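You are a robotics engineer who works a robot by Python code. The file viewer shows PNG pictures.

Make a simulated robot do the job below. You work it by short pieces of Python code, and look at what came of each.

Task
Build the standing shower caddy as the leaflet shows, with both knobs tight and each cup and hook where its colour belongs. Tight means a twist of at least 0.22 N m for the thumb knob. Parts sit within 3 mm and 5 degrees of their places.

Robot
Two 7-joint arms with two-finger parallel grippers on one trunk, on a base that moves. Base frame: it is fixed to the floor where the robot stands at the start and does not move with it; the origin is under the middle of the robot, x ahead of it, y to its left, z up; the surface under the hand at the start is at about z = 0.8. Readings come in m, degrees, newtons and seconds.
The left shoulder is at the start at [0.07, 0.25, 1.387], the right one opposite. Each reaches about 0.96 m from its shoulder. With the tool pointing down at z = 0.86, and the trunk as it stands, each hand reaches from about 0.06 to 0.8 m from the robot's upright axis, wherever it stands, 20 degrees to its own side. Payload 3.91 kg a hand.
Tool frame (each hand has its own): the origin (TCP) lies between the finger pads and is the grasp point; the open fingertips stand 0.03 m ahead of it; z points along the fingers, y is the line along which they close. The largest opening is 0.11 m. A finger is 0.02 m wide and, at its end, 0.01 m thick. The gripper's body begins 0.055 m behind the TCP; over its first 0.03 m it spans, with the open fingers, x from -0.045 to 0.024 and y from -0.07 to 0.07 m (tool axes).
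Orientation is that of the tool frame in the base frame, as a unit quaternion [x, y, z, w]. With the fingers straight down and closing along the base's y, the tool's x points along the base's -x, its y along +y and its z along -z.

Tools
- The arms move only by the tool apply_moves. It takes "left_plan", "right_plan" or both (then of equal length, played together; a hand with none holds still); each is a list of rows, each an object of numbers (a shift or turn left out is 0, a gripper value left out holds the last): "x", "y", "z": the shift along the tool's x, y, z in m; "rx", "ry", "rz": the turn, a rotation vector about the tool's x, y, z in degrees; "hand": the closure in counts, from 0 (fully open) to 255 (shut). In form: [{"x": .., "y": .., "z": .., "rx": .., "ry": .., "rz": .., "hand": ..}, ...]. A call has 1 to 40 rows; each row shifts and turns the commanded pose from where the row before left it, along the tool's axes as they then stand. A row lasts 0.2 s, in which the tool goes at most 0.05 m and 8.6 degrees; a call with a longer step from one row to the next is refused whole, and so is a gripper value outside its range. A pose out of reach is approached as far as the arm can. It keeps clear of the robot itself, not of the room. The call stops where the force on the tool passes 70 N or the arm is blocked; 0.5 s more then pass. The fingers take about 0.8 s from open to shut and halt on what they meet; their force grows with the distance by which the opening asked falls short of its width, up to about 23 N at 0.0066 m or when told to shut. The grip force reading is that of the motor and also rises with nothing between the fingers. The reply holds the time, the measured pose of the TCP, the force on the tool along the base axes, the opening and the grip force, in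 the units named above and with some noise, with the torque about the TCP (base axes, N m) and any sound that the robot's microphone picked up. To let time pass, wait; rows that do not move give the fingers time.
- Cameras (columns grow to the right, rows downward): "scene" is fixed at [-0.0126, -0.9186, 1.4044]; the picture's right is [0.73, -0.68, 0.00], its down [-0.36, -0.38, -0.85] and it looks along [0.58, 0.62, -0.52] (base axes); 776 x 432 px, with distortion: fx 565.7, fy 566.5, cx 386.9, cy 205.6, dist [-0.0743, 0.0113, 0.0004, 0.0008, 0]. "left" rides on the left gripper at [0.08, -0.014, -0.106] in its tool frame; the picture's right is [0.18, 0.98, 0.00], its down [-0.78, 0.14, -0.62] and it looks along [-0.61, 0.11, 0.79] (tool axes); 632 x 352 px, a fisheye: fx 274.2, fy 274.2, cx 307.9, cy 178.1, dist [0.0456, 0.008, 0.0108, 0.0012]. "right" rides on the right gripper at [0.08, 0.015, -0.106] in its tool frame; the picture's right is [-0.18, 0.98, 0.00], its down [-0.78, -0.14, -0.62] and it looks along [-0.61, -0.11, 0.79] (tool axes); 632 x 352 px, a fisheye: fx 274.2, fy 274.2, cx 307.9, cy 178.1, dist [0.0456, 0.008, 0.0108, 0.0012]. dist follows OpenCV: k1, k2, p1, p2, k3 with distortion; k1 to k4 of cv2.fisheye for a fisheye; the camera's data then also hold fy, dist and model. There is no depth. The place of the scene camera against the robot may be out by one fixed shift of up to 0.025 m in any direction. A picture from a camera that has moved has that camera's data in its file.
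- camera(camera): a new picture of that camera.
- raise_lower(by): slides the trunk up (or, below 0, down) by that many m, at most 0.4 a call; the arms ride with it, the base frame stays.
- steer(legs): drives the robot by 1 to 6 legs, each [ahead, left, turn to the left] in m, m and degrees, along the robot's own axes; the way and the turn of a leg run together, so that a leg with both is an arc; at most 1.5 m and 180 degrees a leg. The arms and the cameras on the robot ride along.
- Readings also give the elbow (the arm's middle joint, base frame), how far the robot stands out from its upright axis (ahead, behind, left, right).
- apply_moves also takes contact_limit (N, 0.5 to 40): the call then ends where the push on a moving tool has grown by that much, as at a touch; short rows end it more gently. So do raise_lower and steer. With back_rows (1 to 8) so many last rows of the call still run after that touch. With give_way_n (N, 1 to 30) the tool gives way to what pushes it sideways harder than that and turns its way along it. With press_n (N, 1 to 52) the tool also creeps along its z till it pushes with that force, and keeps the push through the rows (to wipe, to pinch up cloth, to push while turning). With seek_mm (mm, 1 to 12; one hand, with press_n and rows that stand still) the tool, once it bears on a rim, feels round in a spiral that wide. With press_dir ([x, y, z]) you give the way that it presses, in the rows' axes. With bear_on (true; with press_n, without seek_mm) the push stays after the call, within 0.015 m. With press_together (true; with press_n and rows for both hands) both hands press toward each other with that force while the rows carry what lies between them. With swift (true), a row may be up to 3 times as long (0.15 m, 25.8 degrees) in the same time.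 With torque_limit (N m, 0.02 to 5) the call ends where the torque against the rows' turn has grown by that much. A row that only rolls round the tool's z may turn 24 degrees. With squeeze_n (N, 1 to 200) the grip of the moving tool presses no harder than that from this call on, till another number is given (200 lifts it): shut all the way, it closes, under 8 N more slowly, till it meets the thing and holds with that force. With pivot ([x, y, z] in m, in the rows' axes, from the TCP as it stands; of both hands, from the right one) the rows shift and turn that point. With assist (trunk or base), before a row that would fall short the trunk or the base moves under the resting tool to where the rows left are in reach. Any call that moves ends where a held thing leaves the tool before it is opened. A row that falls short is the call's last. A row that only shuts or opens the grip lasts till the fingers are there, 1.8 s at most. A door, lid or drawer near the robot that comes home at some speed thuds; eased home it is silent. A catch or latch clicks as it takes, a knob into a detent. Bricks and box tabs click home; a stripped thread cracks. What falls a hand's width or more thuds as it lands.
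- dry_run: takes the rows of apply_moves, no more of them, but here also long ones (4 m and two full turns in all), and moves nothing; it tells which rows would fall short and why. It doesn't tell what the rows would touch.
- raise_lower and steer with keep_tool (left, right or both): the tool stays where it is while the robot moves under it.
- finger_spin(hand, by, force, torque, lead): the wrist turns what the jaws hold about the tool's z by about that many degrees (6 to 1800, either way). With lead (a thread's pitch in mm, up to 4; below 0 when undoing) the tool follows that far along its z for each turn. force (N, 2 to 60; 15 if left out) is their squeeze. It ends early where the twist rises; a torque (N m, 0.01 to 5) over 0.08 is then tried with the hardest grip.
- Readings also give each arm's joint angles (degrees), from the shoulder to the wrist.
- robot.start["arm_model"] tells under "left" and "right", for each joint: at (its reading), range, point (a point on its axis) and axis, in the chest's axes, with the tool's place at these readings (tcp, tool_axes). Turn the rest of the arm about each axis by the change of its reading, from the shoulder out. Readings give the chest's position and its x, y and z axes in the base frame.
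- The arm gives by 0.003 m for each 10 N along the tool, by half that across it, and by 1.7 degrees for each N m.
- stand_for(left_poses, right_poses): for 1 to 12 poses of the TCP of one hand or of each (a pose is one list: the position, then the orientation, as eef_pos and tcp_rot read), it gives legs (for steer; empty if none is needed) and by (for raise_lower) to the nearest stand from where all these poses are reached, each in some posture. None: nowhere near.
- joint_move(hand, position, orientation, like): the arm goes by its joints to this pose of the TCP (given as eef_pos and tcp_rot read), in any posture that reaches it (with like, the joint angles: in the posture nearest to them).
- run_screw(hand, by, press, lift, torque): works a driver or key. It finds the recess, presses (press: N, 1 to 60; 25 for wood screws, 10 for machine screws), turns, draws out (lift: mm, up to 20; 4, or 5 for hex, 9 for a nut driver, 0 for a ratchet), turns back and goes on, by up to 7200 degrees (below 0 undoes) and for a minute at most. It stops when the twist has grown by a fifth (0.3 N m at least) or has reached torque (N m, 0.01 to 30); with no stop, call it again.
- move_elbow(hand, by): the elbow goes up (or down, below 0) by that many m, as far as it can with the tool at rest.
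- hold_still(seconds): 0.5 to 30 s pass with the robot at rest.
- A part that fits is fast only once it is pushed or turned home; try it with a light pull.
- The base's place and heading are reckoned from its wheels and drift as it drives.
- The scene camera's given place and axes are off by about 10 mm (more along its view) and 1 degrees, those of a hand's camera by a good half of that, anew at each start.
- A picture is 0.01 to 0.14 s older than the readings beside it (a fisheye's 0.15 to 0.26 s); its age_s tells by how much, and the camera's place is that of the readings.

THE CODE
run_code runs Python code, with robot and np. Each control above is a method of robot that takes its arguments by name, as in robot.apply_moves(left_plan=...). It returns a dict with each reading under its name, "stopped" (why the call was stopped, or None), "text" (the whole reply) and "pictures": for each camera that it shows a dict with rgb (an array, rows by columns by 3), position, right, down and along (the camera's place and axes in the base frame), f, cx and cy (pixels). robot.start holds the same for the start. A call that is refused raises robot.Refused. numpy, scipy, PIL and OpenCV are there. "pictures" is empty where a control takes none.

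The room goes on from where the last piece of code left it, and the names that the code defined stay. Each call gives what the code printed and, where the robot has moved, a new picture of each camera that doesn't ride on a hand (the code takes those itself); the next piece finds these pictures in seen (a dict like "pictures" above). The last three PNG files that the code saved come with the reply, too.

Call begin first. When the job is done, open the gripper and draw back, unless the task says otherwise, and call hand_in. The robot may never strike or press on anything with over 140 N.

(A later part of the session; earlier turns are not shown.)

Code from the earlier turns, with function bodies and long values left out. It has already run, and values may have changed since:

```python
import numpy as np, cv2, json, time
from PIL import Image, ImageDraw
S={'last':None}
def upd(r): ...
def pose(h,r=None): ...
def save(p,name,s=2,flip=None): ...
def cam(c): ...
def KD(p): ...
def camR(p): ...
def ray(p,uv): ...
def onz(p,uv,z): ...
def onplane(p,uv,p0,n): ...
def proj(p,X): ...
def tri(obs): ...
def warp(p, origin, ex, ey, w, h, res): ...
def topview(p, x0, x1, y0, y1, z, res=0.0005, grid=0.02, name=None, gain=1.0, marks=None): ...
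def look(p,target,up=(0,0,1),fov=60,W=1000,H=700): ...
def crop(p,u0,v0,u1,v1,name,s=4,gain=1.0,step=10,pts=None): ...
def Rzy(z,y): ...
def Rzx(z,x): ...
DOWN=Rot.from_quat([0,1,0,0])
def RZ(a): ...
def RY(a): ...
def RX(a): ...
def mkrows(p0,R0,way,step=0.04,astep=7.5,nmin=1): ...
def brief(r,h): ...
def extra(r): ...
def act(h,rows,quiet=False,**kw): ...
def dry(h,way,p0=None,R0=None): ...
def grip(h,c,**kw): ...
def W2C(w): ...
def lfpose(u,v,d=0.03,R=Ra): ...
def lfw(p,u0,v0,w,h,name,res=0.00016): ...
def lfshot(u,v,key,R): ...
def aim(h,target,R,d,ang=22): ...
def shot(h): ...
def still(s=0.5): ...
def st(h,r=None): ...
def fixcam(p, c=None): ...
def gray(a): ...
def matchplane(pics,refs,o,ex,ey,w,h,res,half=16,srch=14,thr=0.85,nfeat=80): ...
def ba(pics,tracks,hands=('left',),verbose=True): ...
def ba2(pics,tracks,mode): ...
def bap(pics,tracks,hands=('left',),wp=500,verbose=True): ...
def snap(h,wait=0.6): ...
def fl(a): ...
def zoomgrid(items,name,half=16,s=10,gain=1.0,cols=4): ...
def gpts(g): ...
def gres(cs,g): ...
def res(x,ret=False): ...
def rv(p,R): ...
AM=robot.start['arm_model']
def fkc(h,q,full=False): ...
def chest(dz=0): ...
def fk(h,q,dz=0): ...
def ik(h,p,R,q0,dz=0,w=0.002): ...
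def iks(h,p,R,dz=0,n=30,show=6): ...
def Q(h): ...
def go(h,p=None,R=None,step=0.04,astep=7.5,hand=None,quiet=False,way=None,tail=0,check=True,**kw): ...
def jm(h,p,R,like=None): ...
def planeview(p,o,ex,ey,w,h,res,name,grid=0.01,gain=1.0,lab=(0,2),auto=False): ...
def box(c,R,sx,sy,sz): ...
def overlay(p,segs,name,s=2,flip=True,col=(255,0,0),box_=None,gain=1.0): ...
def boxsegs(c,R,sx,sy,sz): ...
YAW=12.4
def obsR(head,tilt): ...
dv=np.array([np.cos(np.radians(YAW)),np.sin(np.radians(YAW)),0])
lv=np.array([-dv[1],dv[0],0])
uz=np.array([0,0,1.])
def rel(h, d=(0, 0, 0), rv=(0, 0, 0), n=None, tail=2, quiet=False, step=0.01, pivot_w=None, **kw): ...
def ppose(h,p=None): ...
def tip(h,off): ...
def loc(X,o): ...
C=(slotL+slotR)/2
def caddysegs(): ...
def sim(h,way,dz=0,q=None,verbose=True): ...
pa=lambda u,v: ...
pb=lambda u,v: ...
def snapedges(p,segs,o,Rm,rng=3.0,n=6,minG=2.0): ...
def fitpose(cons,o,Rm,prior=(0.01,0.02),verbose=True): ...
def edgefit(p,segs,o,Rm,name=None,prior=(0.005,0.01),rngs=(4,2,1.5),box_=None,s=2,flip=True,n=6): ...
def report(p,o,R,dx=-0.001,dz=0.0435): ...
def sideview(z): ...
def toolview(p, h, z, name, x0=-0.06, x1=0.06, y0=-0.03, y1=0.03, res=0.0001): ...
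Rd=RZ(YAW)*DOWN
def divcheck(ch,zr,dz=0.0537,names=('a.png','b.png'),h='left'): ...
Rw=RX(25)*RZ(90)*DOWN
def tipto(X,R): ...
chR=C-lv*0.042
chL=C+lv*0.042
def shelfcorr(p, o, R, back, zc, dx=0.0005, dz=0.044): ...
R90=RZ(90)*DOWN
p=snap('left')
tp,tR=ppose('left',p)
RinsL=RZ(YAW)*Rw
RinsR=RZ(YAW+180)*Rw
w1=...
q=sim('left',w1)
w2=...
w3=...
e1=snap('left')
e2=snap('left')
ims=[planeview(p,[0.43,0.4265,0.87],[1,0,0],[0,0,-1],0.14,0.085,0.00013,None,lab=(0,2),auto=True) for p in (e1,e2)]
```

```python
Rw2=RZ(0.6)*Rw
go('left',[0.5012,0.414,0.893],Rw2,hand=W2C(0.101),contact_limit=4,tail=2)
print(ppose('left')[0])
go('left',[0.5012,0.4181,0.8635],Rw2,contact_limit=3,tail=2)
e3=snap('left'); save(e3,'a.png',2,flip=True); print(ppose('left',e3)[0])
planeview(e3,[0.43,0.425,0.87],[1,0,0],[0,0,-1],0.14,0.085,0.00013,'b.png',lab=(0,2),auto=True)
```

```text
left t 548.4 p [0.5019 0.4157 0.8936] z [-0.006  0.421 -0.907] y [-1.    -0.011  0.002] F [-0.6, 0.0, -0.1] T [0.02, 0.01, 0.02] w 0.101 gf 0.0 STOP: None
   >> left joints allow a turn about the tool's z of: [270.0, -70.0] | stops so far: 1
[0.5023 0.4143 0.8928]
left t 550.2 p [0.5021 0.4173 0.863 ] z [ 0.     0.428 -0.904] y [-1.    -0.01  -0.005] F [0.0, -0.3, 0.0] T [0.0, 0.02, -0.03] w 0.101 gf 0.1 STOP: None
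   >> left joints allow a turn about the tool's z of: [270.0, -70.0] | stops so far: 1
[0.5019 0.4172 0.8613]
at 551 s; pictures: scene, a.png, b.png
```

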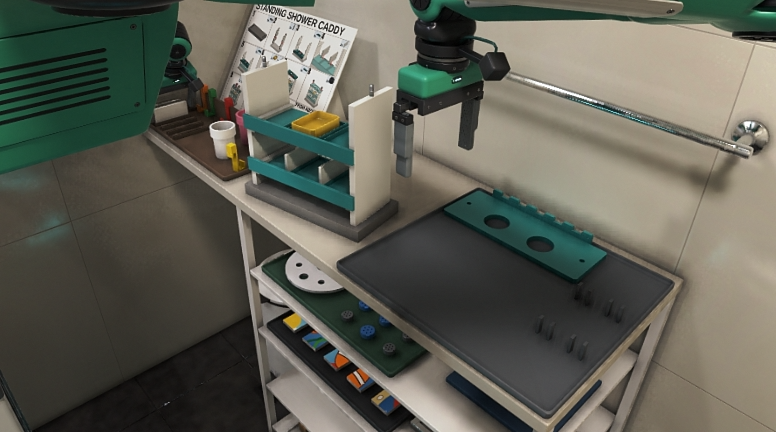

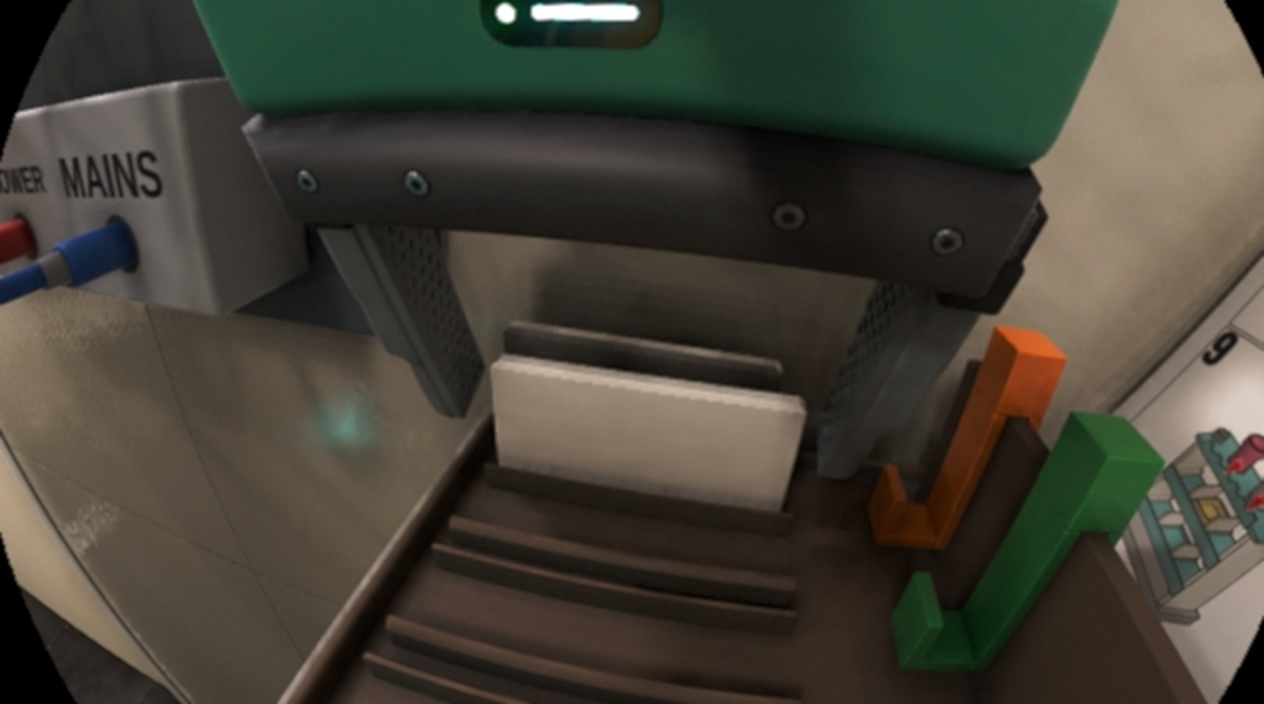

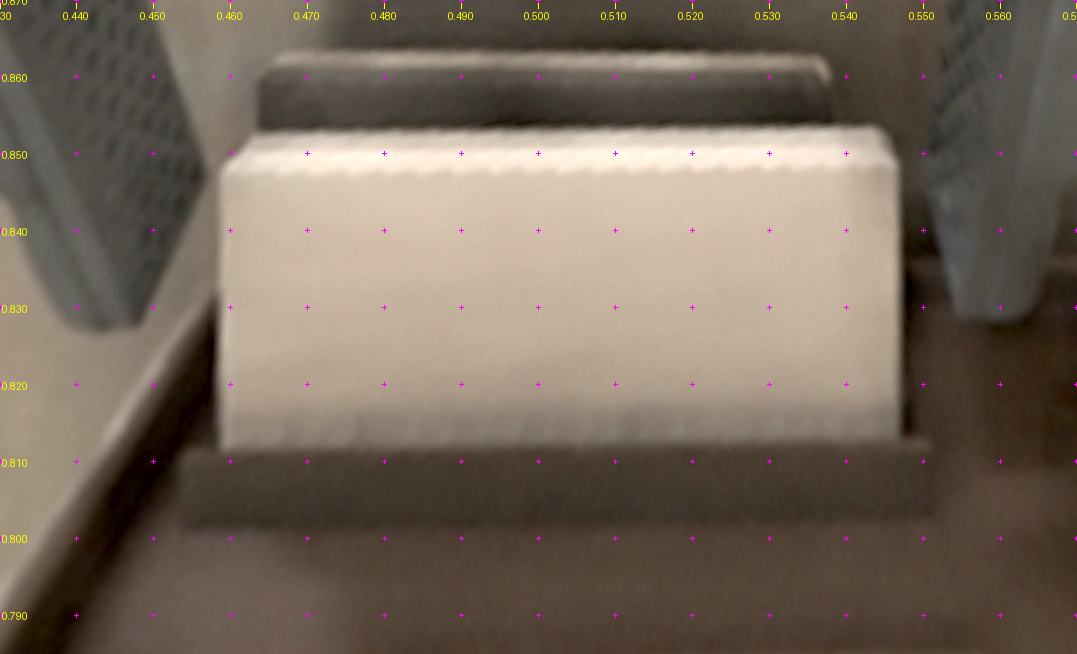

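```python
rel('left',[0.0008,0,0],quiet=True)
grip('left',255)
e4=snap('left'); tp4,tR4=ppose('left',e4); print(tp4)
im1=planeview(e4,[0.43,0.425,0.87],[1,0,0],[0,0,-1],0.14,0.085,0.00013,None,lab=(0,2),auto=True)
rel('left',[0,-0.0,0.03],contact_limit=6)
rel('left',[0,-0.03,0.04],step=0.03)
e5=snap('left'); tp5,tR5=ppose('left',e5); T=tR5*tR4.inv()
im2=planeview(e5,tp5+T.apply(np.array([0.43,0.425,0.87])-tp4),T.apply([1,0,0]),T.apply([0,0,-1]),0.14,0.085,0.00013,None,lab=None,auto=True)
Image.fromarray(np.vstack([np.array(i) for i in (im1,im2)])).save('b.png'); save(e5,'a.png',2,flip=True)
```

```text
left t 552.5 p [0.5024 0.4174 0.863 ] z [-0.     0.428 -0.904] y [-1.    -0.013 -0.006] F [0.1, 0.4, 2.1] T [0.08, -0.08, 0.05] w 0.087 gf 23.6 STOP: None
   >> left joints allow a turn about the tool's z of: [270.0, -70.0] | stops so far: 1
[0.5012 0.417  0.863 ]
left t 554.9 p [0.5028 0.4173 0.8929] z [-0.002  0.422 -0.906] y [-1.    -0.01  -0.002] F [-0.5, 0.3, 0.5] T [-0.04, -0.01, 0.01] w 0.087 gf 23.6 STOP: None
   >> left joints allow a turn about the tool's z of: [270.0, -70.0] | stops so far: 1
left t 556.2 p [0.5015 0.388  0.9329] z [-0.002  0.422 -0.906] y [-1.    -0.01  -0.002] F [0.2, 0.0, 0.7] T [-0.01, -0.04, 0.04] w 0.087 gf 23.6 STOP: None
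   >> left joints allow a turn about the tool's z of: [280.0, -60.0] | stops so far: 1
at 557 s; pictures: scene, b.png, a.png
```

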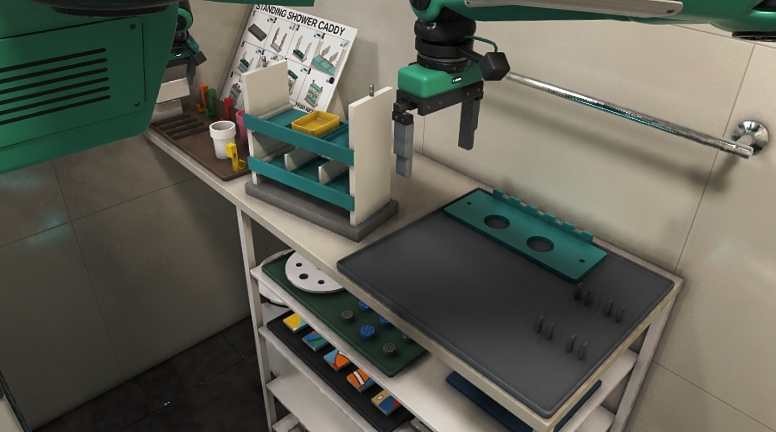

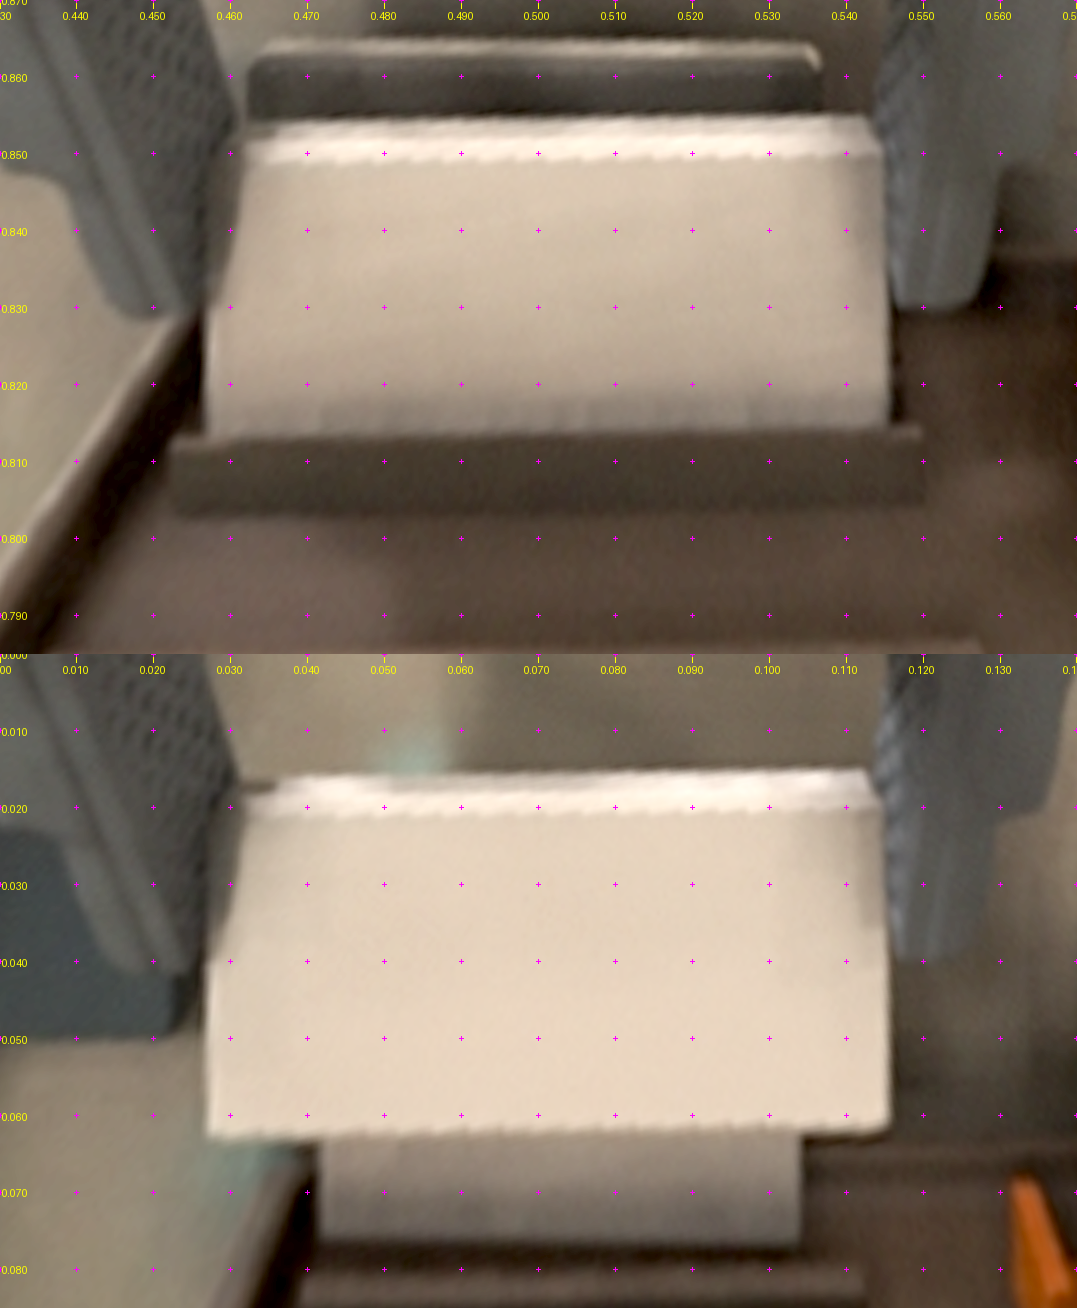

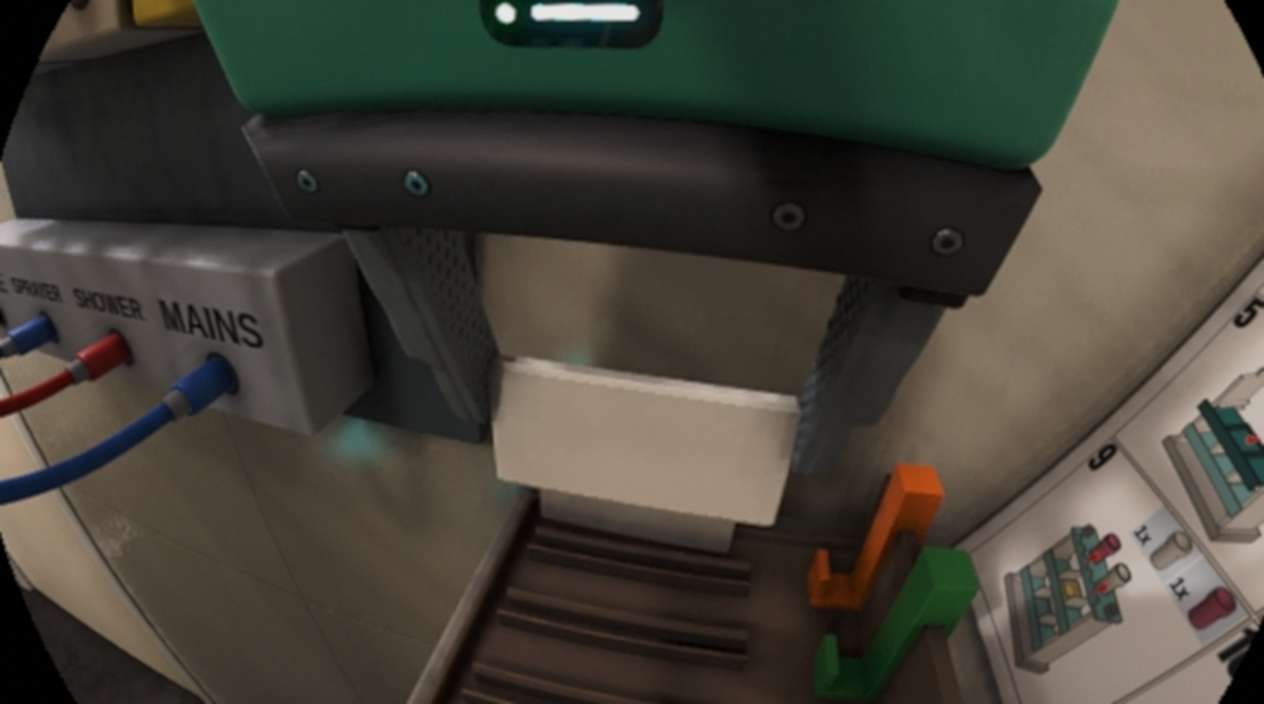

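```python
Bt=tR4.inv().apply(np.array([0.5013,0.4275,0.8075])-tp4); Dt=tR4.inv()*RZ(0.8); print(Bt)
def divpose(ch,z,flip=False):
    R=RZ(YAW+(180 if flip else 0))*Dt.inv(); return ch+uz*z-R.apply(Bt),R
pa_,Ra_=divpose(chL,0.29)
w2=[(np.array([0.50,0.33,1.0]),Rw),(np.array([0.50,0.22,1.16]),Rw),(pa_,Ra_)]
sim('left',w2+[divpose(chL,0.17),divpose(chL,0.13)])
dry('left',w2+[divpose(chL,0.17),divpose(chL,0.13)])
```

```text
[0.0142 0.0001 0.0547]
  q [  81.   78. -112.   88.   62.  -66.  113.] err 0.0 elbow [0.185 0.287 1.364]
  q [  95.   82. -104.  109.   66.  -93.  119.] err 0.0 elbow [0.167 0.291 1.389]
  q [  91.   41.  -98.  108.   83. -107.  169.] err 0.0 elbow [0.404 0.146 1.39 ]
  q [  81.   39. -104.  103.   74.  -98.  170.] err 0.0 elbow [0.409 0.133 1.334]
  q [  78.   37. -106.  100.   71.  -95.  170.] err 0.0 elbow [0.411 0.125 1.314]
  max elbow y 0.292
every row is in reach
at 557 s; pictures: scene
```

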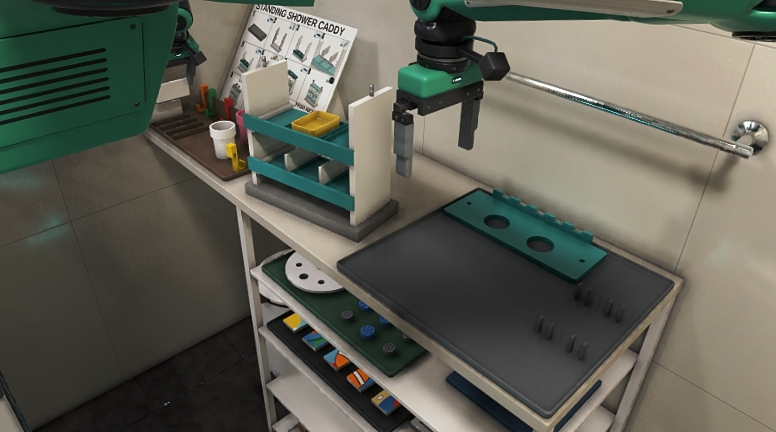

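```python
go('left',way=w2); st('left')
go('left',*divpose(chL,0.20),contact_limit=5)
go('left',*divpose(chL,0.156),contact_limit=3,tail=2); st('left')
def divcheck2(ch,flip=False):
    p=snap('left'); tp,tR=ppose('left',p); B=tp+tR.apply(Bt); D=tR*Dt
    print('bottom rel channel',loc(B,ch),'rot err',np.degrees((D*RZ(YAW+180*flip).inv()).as_rotvec())@np.c_[dv,lv,uz])
    save(p,'a.png',2,flip=True)
    s=-1 if flip else 1
    im=planeview(p,ch+uz*0.141-s*dv*0.06+s*lv*0.03,s*dv,-s*lv,0.12,0.06,0.0001,None,lab=None,auto=True)
    d=ImageDraw.Draw(im); e=D.apply([0.044,0,0])
    for k in(-1,1):
        pts=[]
        for X in (B-e,B+e):
            X=X+D.apply([0,0.0025*k,0]); l=loc(X,ch); pts.append(((s*l[0]+60)*10,(30-s*l[1])*10))
        d.line(pts,fill=(255,0,0))
    im.save('b.png'); return p
p=divcheck2(chL)
```

```text
left t 561.3 p [ 0.5477 -0.1073  1.1695] z [-0.085  0.425 -0.901] y [-0.978 -0.208 -0.006] F [-0.1, -0.4, 0.2] T [-0.02, -0.01, 0.03] w 0.087 gf 23.1 STOP: None
   >> left joints allow a turn about the tool's z of: [340.0, 0.0] | stops so far: 1
  elbow [0.4073, 0.1427, 1.4139] out [0.596, 0.29, 0.572, 0.556] q [93.7, 40.6, -103.1, 109.4, 84.4, -104.3, 170.5]
left t 565.3 p [ 0.5453 -0.1055  1.0785] z [-0.079  0.423 -0.903] y [-0.979 -0.205 -0.01 ] F [0.1, -0.2, 0.4] T [0.01, -0.01, -0.02] w 0.087 gf 22.6 STOP: None
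   >> left joints allow a turn about the tool's z of: [340.0, 0.0] | stops so far: 1
left t 567.6 p [ 0.5482 -0.1028  1.0367] z [-0.093  0.415 -0.905] y [-0.976 -0.216  0.001] F [-0.5, 0.4, -0.1] T [0.01, 0.01, 0.03] w 0.087 gf 22.9 STOP: None
   >> left joints allow a turn about the tool's z of: [340.0, 0.0] | stops so far: 1
  elbow [0.4108, 0.13, 1.3428] out [0.598, 0.29, 0.562, 0.556] q [80.5, 38.3, -107.1, 102.3, 72.6, -94.1, 170.8]
bottom rel channel [  1.2024   2.0008 156.8959] rot err [-0.212   0.2811  0.2877]
at 568 s; pictures: scene, a.png, b.png
```

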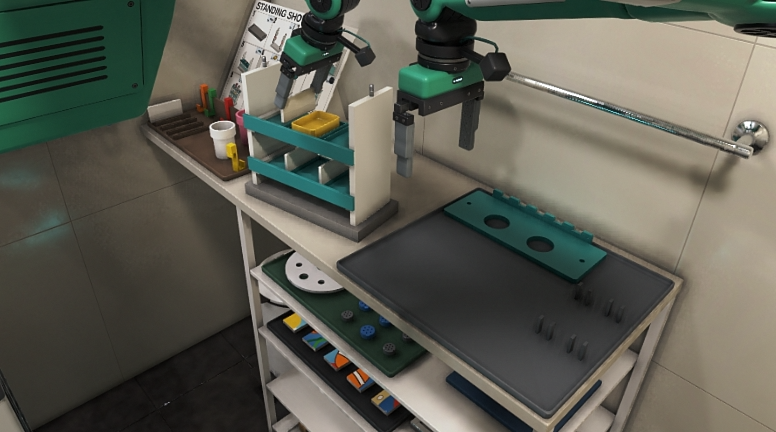

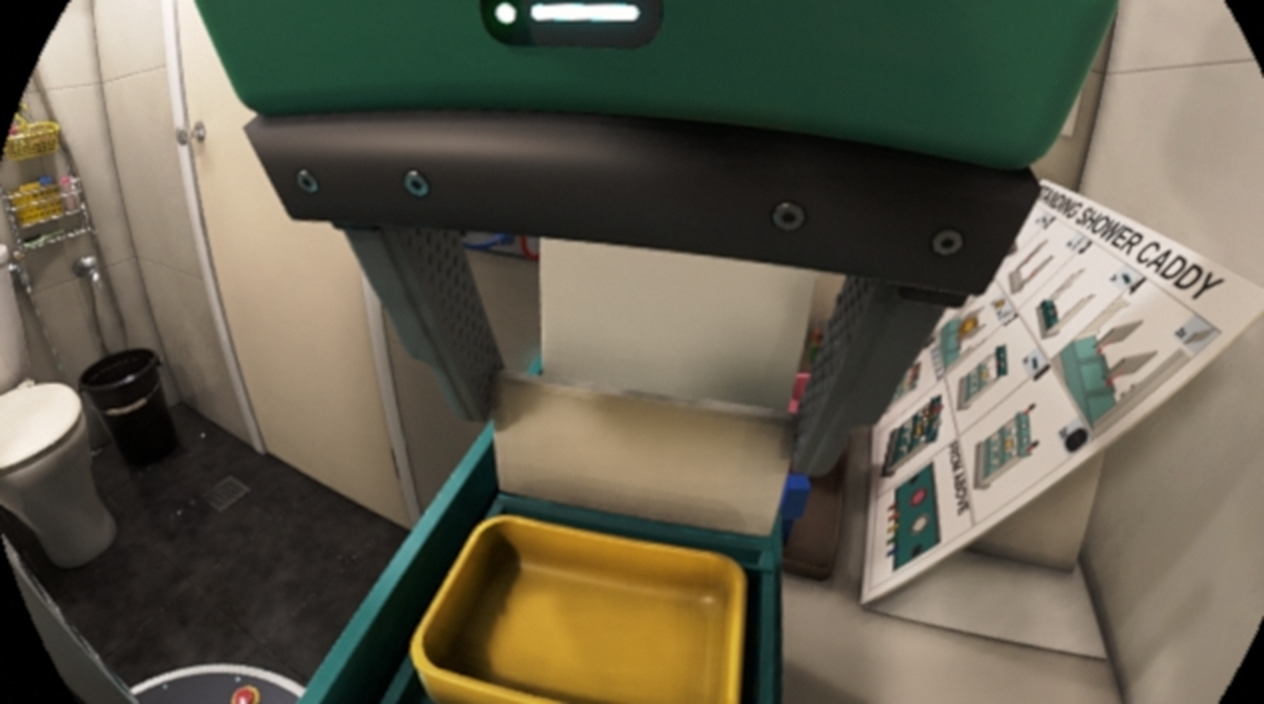

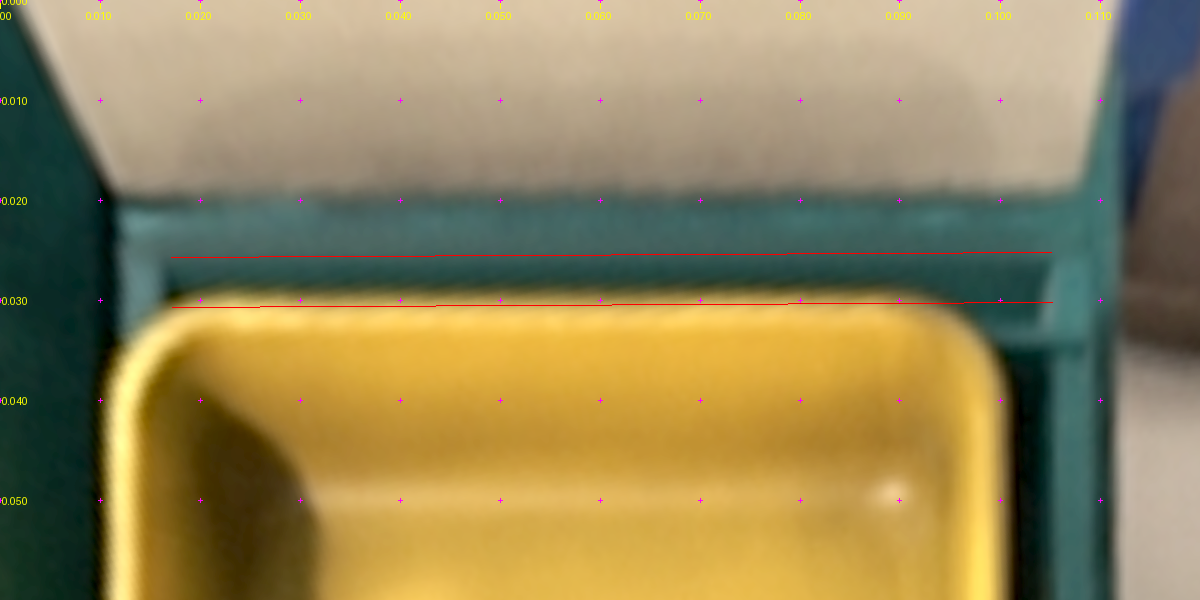

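```python
rel('left',-dv*0.0006+lv*0.0003-uz*0.0115,contact_limit=2.5,step=0.003)
p=divcheck2(chL)
```

```text
left t 569.7 p [ 0.5479 -0.1041  1.0235] z [-0.091  0.414 -0.906] y [-0.976 -0.216 -0.   ] F [-0.7, -0.9, 0.1] T [-0.05, 0.04, -0.05] w 0.087 gf 23.1 STOP: None
   >> left joints allow a turn about the tool's z of: [340.0, 0.0] | stops so far: 1
bottom rel channel [  1.1058   0.9436 143.9577] rot err [-0.2663  0.2138  0.2526]
at 570 s; pictures: scene, a.png, b.png
```

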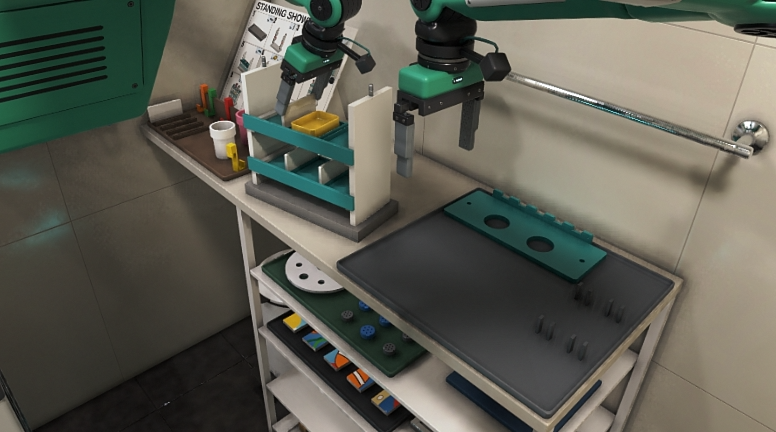

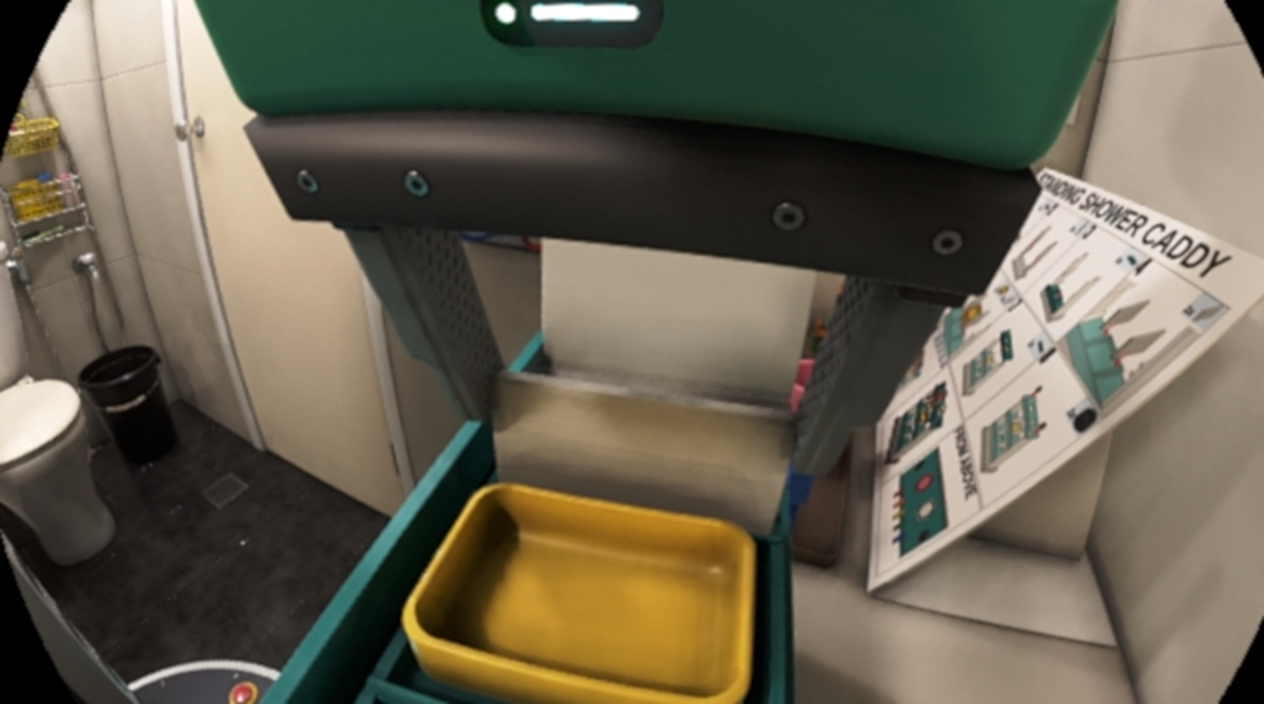

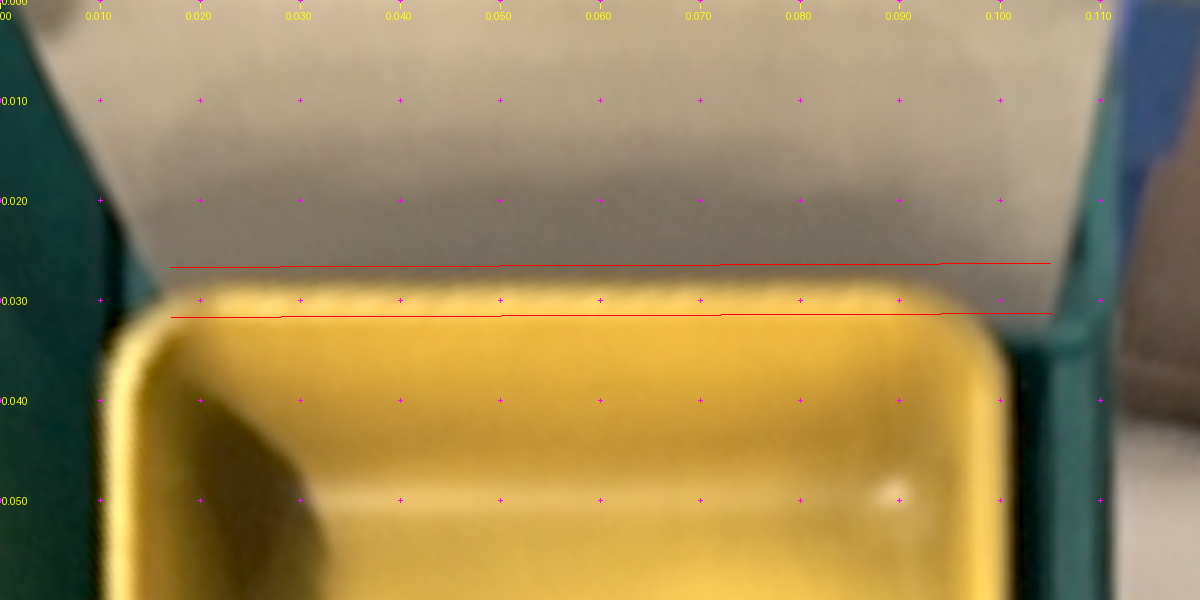

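```python
rel('left',uz*0.03)
p=snap('left'); tp,tR=ppose('left',p); T=tR*tR4.inv()
im2=planeview(p,tp+T.apply(np.array([0.43,0.425,0.87])-tp4),T.apply([1,0,0]),T.apply([0,0,-1]),0.14,0.085,0.00013,None,lab=None,auto=True)
T5=tR5*tR4.inv()
im1=planeview(e5,tp5+T5.apply(np.array([0.43,0.425,0.87])-tp4),T5.apply([1,0,0]),T5.apply([0,0,-1]),0.14,0.085,0.00013,None,lab=None,auto=True)
Image.fromarray(np.vstack([np.array(i) for i in (im1,im2)])).save('b.png')
# right camera as observer from the front
Ro=obsR(YAW+15,10)
tgt=chL+uz*0.18
po=aim('right',tgt,Ro,0.24,ang=25); print(po); st('right')
sim('right',[(np.array([0.38,-0.40,1.08]),RZ(90)*DOWN),(po,Ro)])
iks('right',po,Ro,show=4)
```

```text
left t 571.5 p [ 0.5472 -0.1044  1.0549] z [-0.09   0.413 -0.906] y [-0.976 -0.216 -0.002] F [0.0, 0.2, -0.7] T [0.0, 0.02, 0.01] w 0.087 gf 22.8 STOP: None
   >> left joints allow a turn about the tool's z of: [340.0, 0.0] | stops so far: 1
[ 0.4443 -0.1304  1.045 ]
  elbow [0.4138, -0.8364, 1.3566] out [0.598, 0.29, 0.565, 0.556] q [84.3, 38.0, -103.5, 116.8, 77.7, -77.0, -9.4]
  q [  81.   25. -104.  128.   72.  -81.   15.] err 0.0 elbow [ 0.453 -0.758  1.332]
  q [  80.  -22. -136.   98.   -3.  -94.  -49.] err 0.0 elbow [ 0.447 -0.441  1.319]
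  max elbow y -0.44
margin 23 [  31.    0.  -90.   98.  -45.  -68. -101.] elbow [ 0.293 -0.586  1.052]
margin 23 [  29.    0.  -89.   98.  -46.  -67. -103.] elbow [ 0.285 -0.586  1.047]
margin 23 [  27.    0.  -86.   98.  -48.  -65. -105.] elbow [ 0.269 -0.585  1.039]
margin 20 [  11.   -3.  -72.   98.  -55.  -52. -117.] elbow [ 0.174 -0.565  1.006]
at 572 s; pictures: scene, b.png
```

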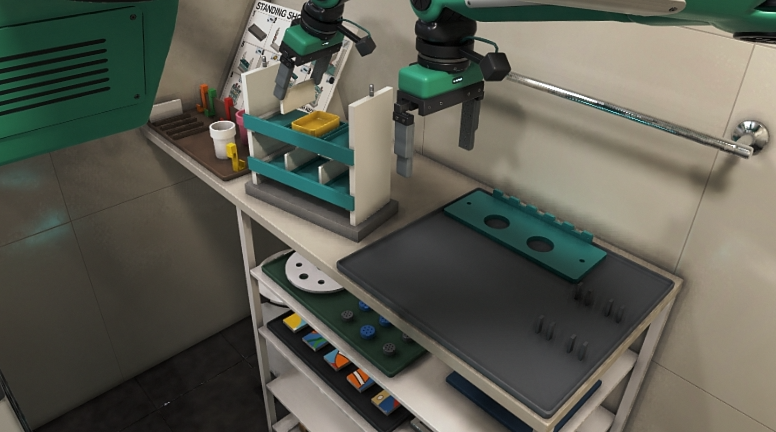

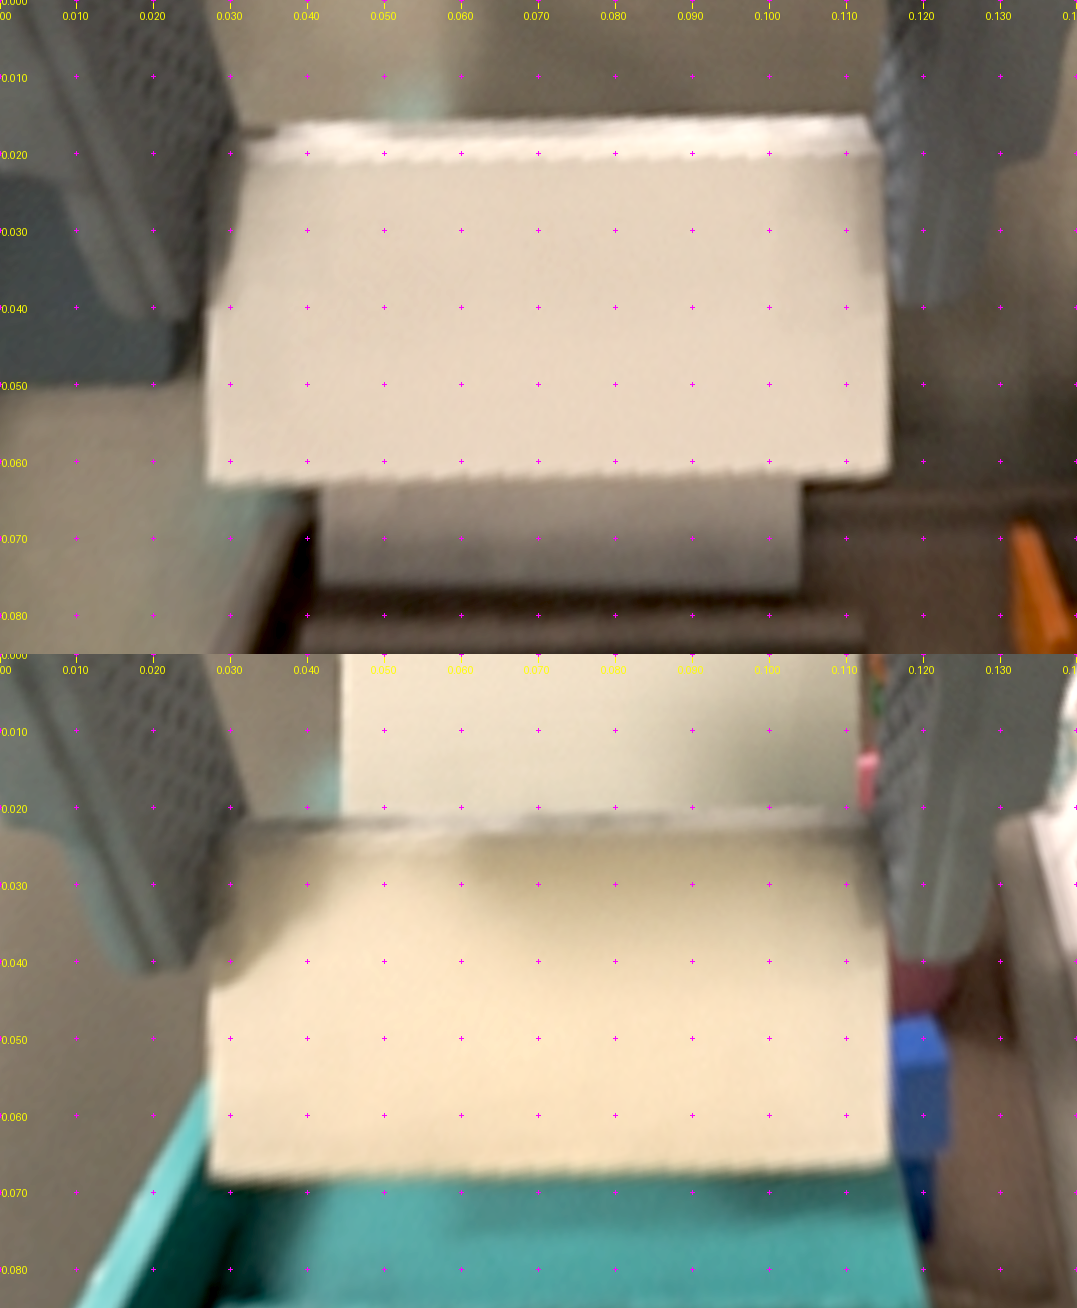

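```python
Bt=tR4.inv().apply(np.array([0.5013,0.4275,0.8022])-tp4)
rel('left',-uz*0.026+lv*0.0005,contact_limit=2.5,step=0.005)
p=divcheck2(chL)
rel('left',-uz*0.016,contact_limit=3,step=0.002)
p=divcheck2(chL); print(S['last']['left_mean force'])
```

```text
left t 573.9 p [ 0.5482 -0.1043  1.0288] z [-0.088  0.414 -0.906] y [-0.977 -0.215 -0.003] F [-0.1, -0.8, 0.0] T [0.04, -0.01, 0.0] w 0.087 gf 22.9 STOP: None
   >> left joints allow a turn about the tool's z of: [340.0, 0.0] | stops so far: 1
bottom rel channel [  0.472    1.5831 144.1571] rot err [-0.2268  0.257   0.3157]
left t 576.5 p [ 0.5484 -0.1041  1.0192] z [-0.09   0.415 -0.905] y [-0.976 -0.216 -0.002] F [-0.7, -0.5, -0.5] T [-0.04, 0.04, -0.01] w 0.087 gf 23.5 STOP: stopped in row 7 (left hand): the force on the tool changed by as much as was asked; the commanded pose now lies on the row's line, as far along as the tool got
   >> left joints allow a turn about the tool's z of: [340.0, 0.0] | stops so far: 1 | stopped in row 7 (left hand): the force on the tool changed by as much as was asked; the commanded pose now lies on the row's line, as far along as the tool got
bottom rel channel [  0.8619   1.2196 134.3006] rot err [-0.2616  0.3414  0.2598]
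[-0.76, -1.05, -0.15]
at 577 s; pictures: scene, a.png, b.png
```

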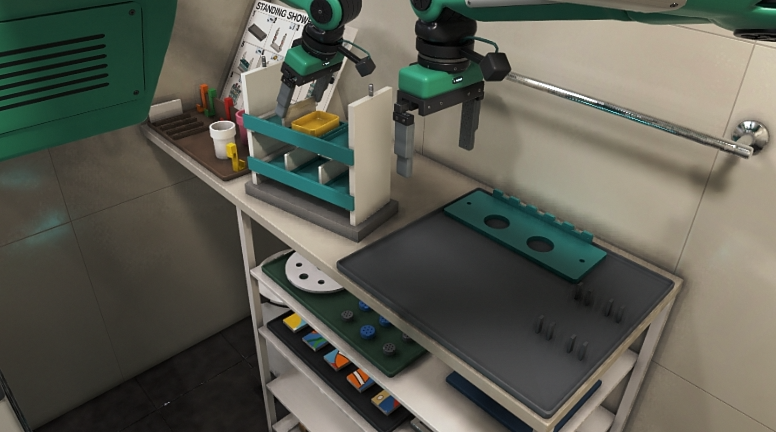

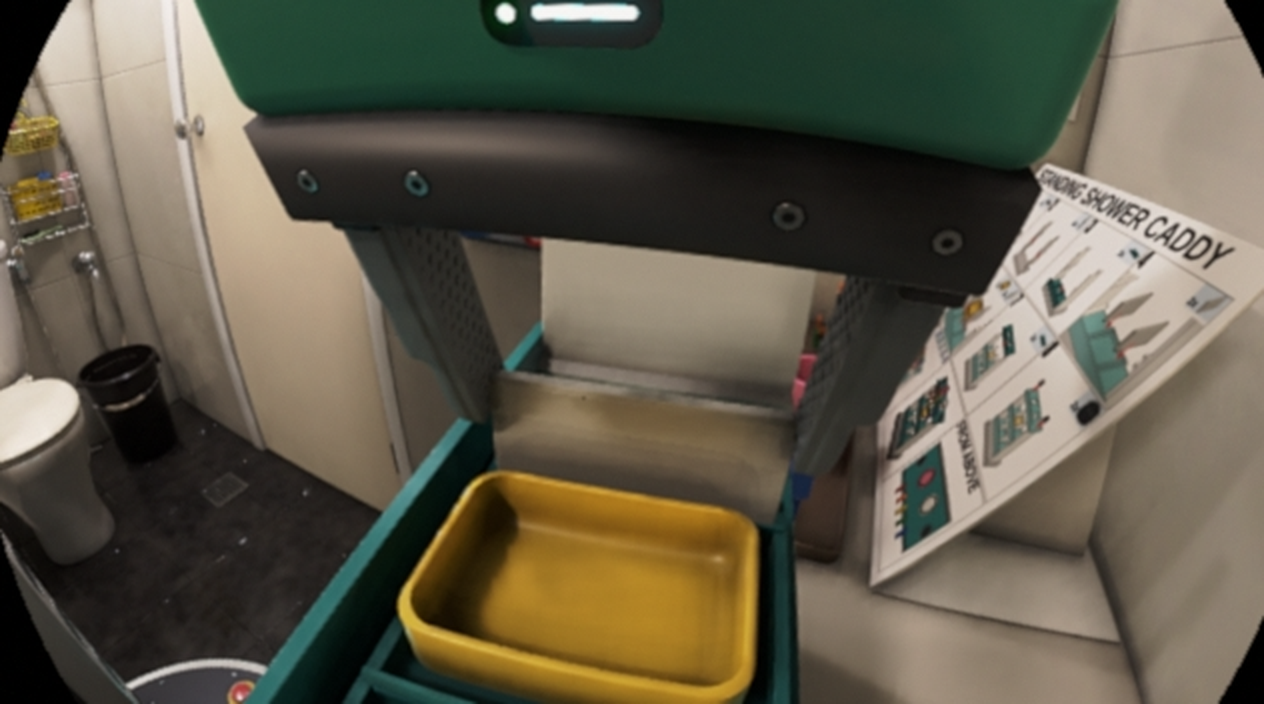

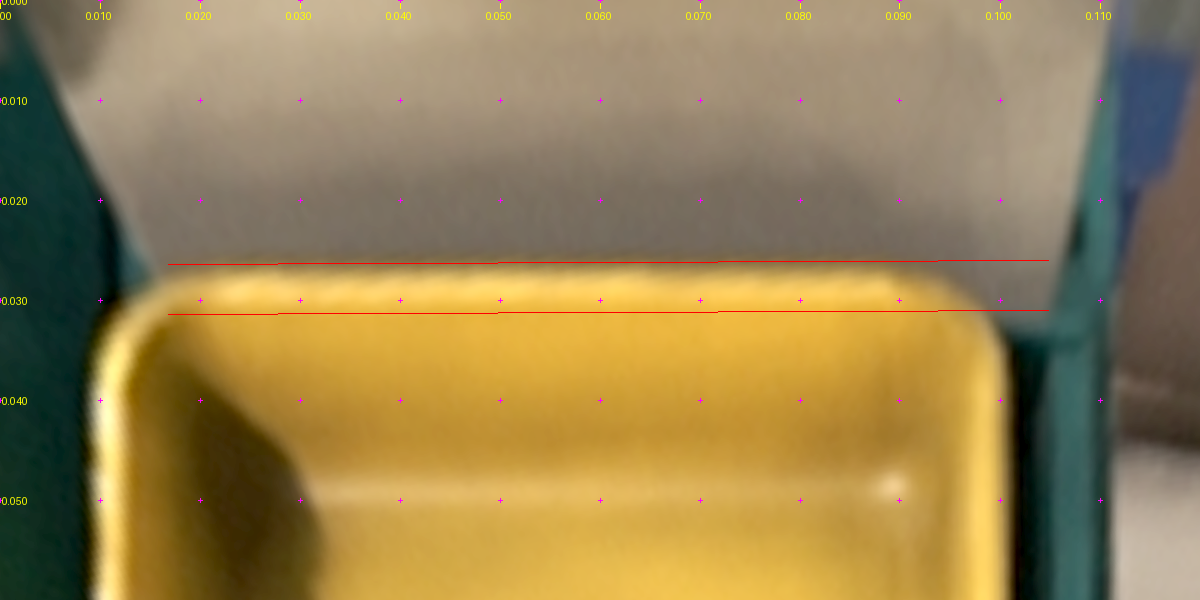

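```python
for i in range(6):
    r=rel('left',-uz*0.001,tail=4,quiet=True); F=np.array(r['left_mean force']); tp,tR=ppose('left')
    print(i,loc(tp+tR.apply(Bt),chL).round(1),(F@np.c_[dv,lv,uz]).round(1),[l for l in r['text'].split('\n') if 'sound' in l or 'click' in l])
    if F[2]>9: break
p=divcheck2(chL)
```

```text
0 [  0.9   1.4 134.3] [-1.6 -1.   2.2] []
1 [  0.8   1.  134.2] [ 0.2 -0.7  5. ] []
2 [  1.4   0.1 134.3] [ 0.8 -1.1  7.3] []
3 [  0.3   0.5 134.2] [ 0.3  0.2 10. ] []
bottom rel channel [  0.2729   0.4487 134.2224] rot err [0.1626 0.234  0.2782]
at 582 s; pictures: scene, a.png, b.png
```

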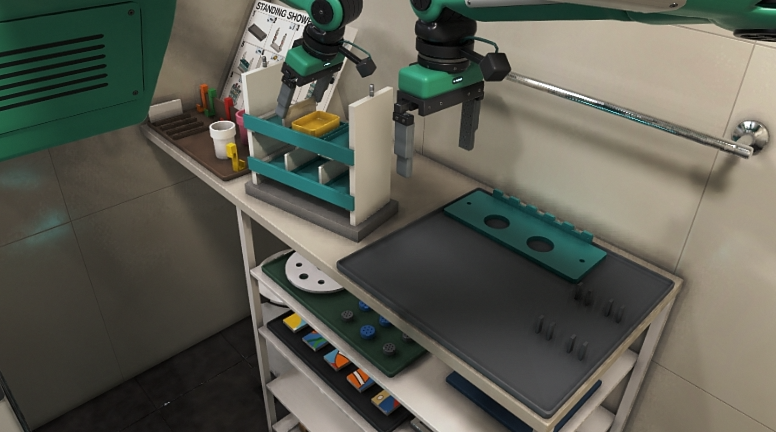

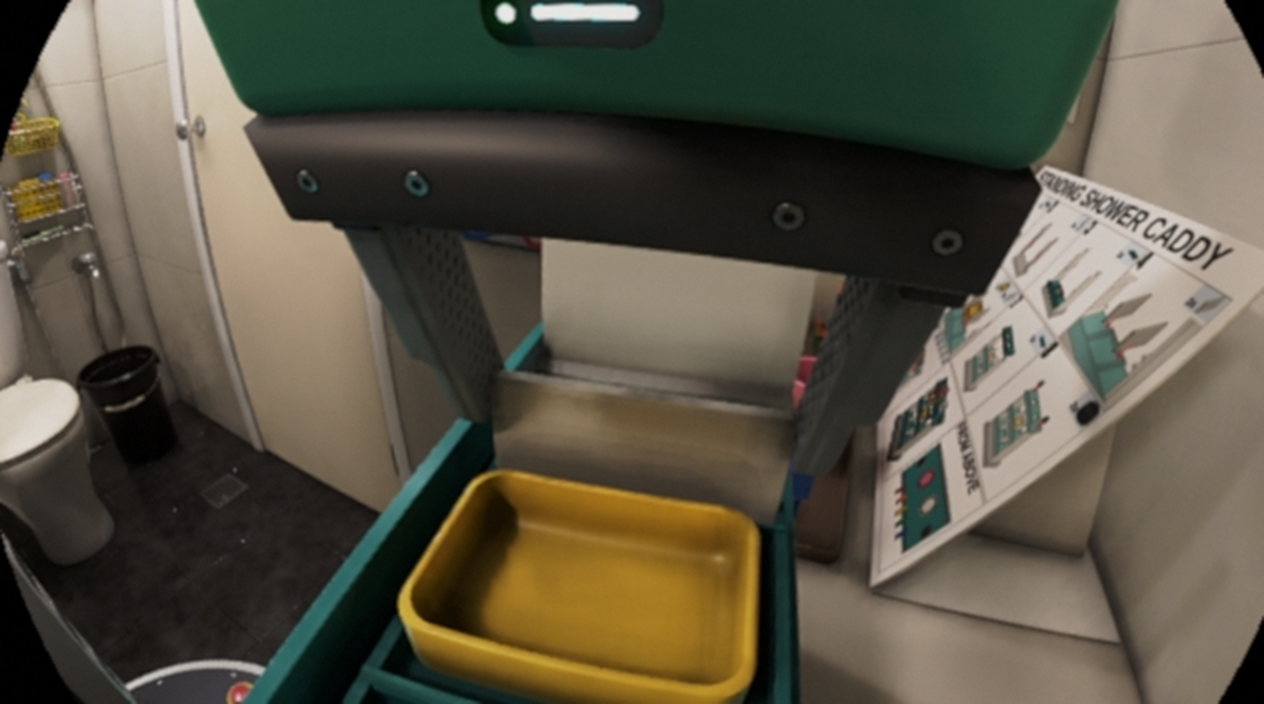

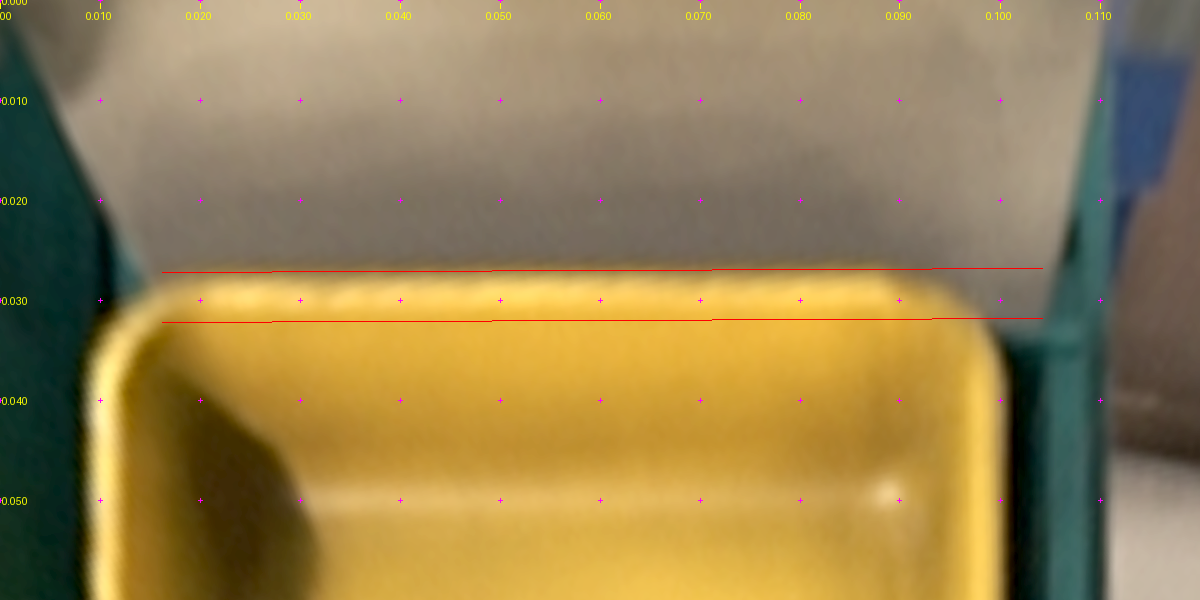

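```python
rel('left',uz*0.003,quiet=True)
grip('left',W2C(0.101))
rel('left',uz*0.04,step=0.02)
p=snap('left'); save(p,'a.png',2,flip=True)
go('left',way=[(pa_,Ra_),(np.array([0.50,0.22,1.16]),Rw),(np.array([0.50,0.33,1.0]),Rw),(np.array([0.499,0.41,0.92]),Rw2)]); st('left')
f1=snap('left'); save(f1,'b.png',2,flip=True)
planeview(f1,[0.43,0.4475,0.87],[1,0,0],[0,0,-1],0.14,0.085,0.00013,'c.png',lab=(0,2),auto=True)
```

```text
left t 583.7 p [ 0.5479 -0.1053  1.0203] z [-0.091  0.414 -0.906] y [-0.976 -0.216 -0.   ] F [-1.6, -0.1, 0.4] T [0.0, 0.0, 0.0] w 0.1009 gf 0.0 STOP: None
   >> left joints allow a turn about the tool's z of: [340.0, 0.0] | stops so far: 1
left t 584.8 p [ 0.5482 -0.1029  1.0571] z [-0.091  0.414 -0.906] y [-0.976 -0.216 -0.   ] F [0.7, -0.1, 0.7] T [0.01, 0.0, -0.02] w 0.1009 gf 0.1 STOP: None
   >> left joints allow a turn about the tool's z of: [340.0, 0.0] | stops so far: 1
left t 589.9 p [0.4999 0.412  0.9203] z [-0.001  0.419 -0.908] y [-1.    -0.012 -0.004] F [1.1, -0.2, 0.5] T [0.01, 0.01, 0.01] w 0.1009 gf 0.0 STOP: None
   >> left joints allow a turn about the tool's z of: [280.0, -70.0] | stops so far: 1
  elbow [0.2242, 0.2737, 1.3425] out [0.548, 0.29, 0.787, 0.555] q [74.2, 71.8, -119.0, 67.9, 70.7, -49.0, 105.4]
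at 590 s; pictures: scene, a.png, b.png, c.png
```

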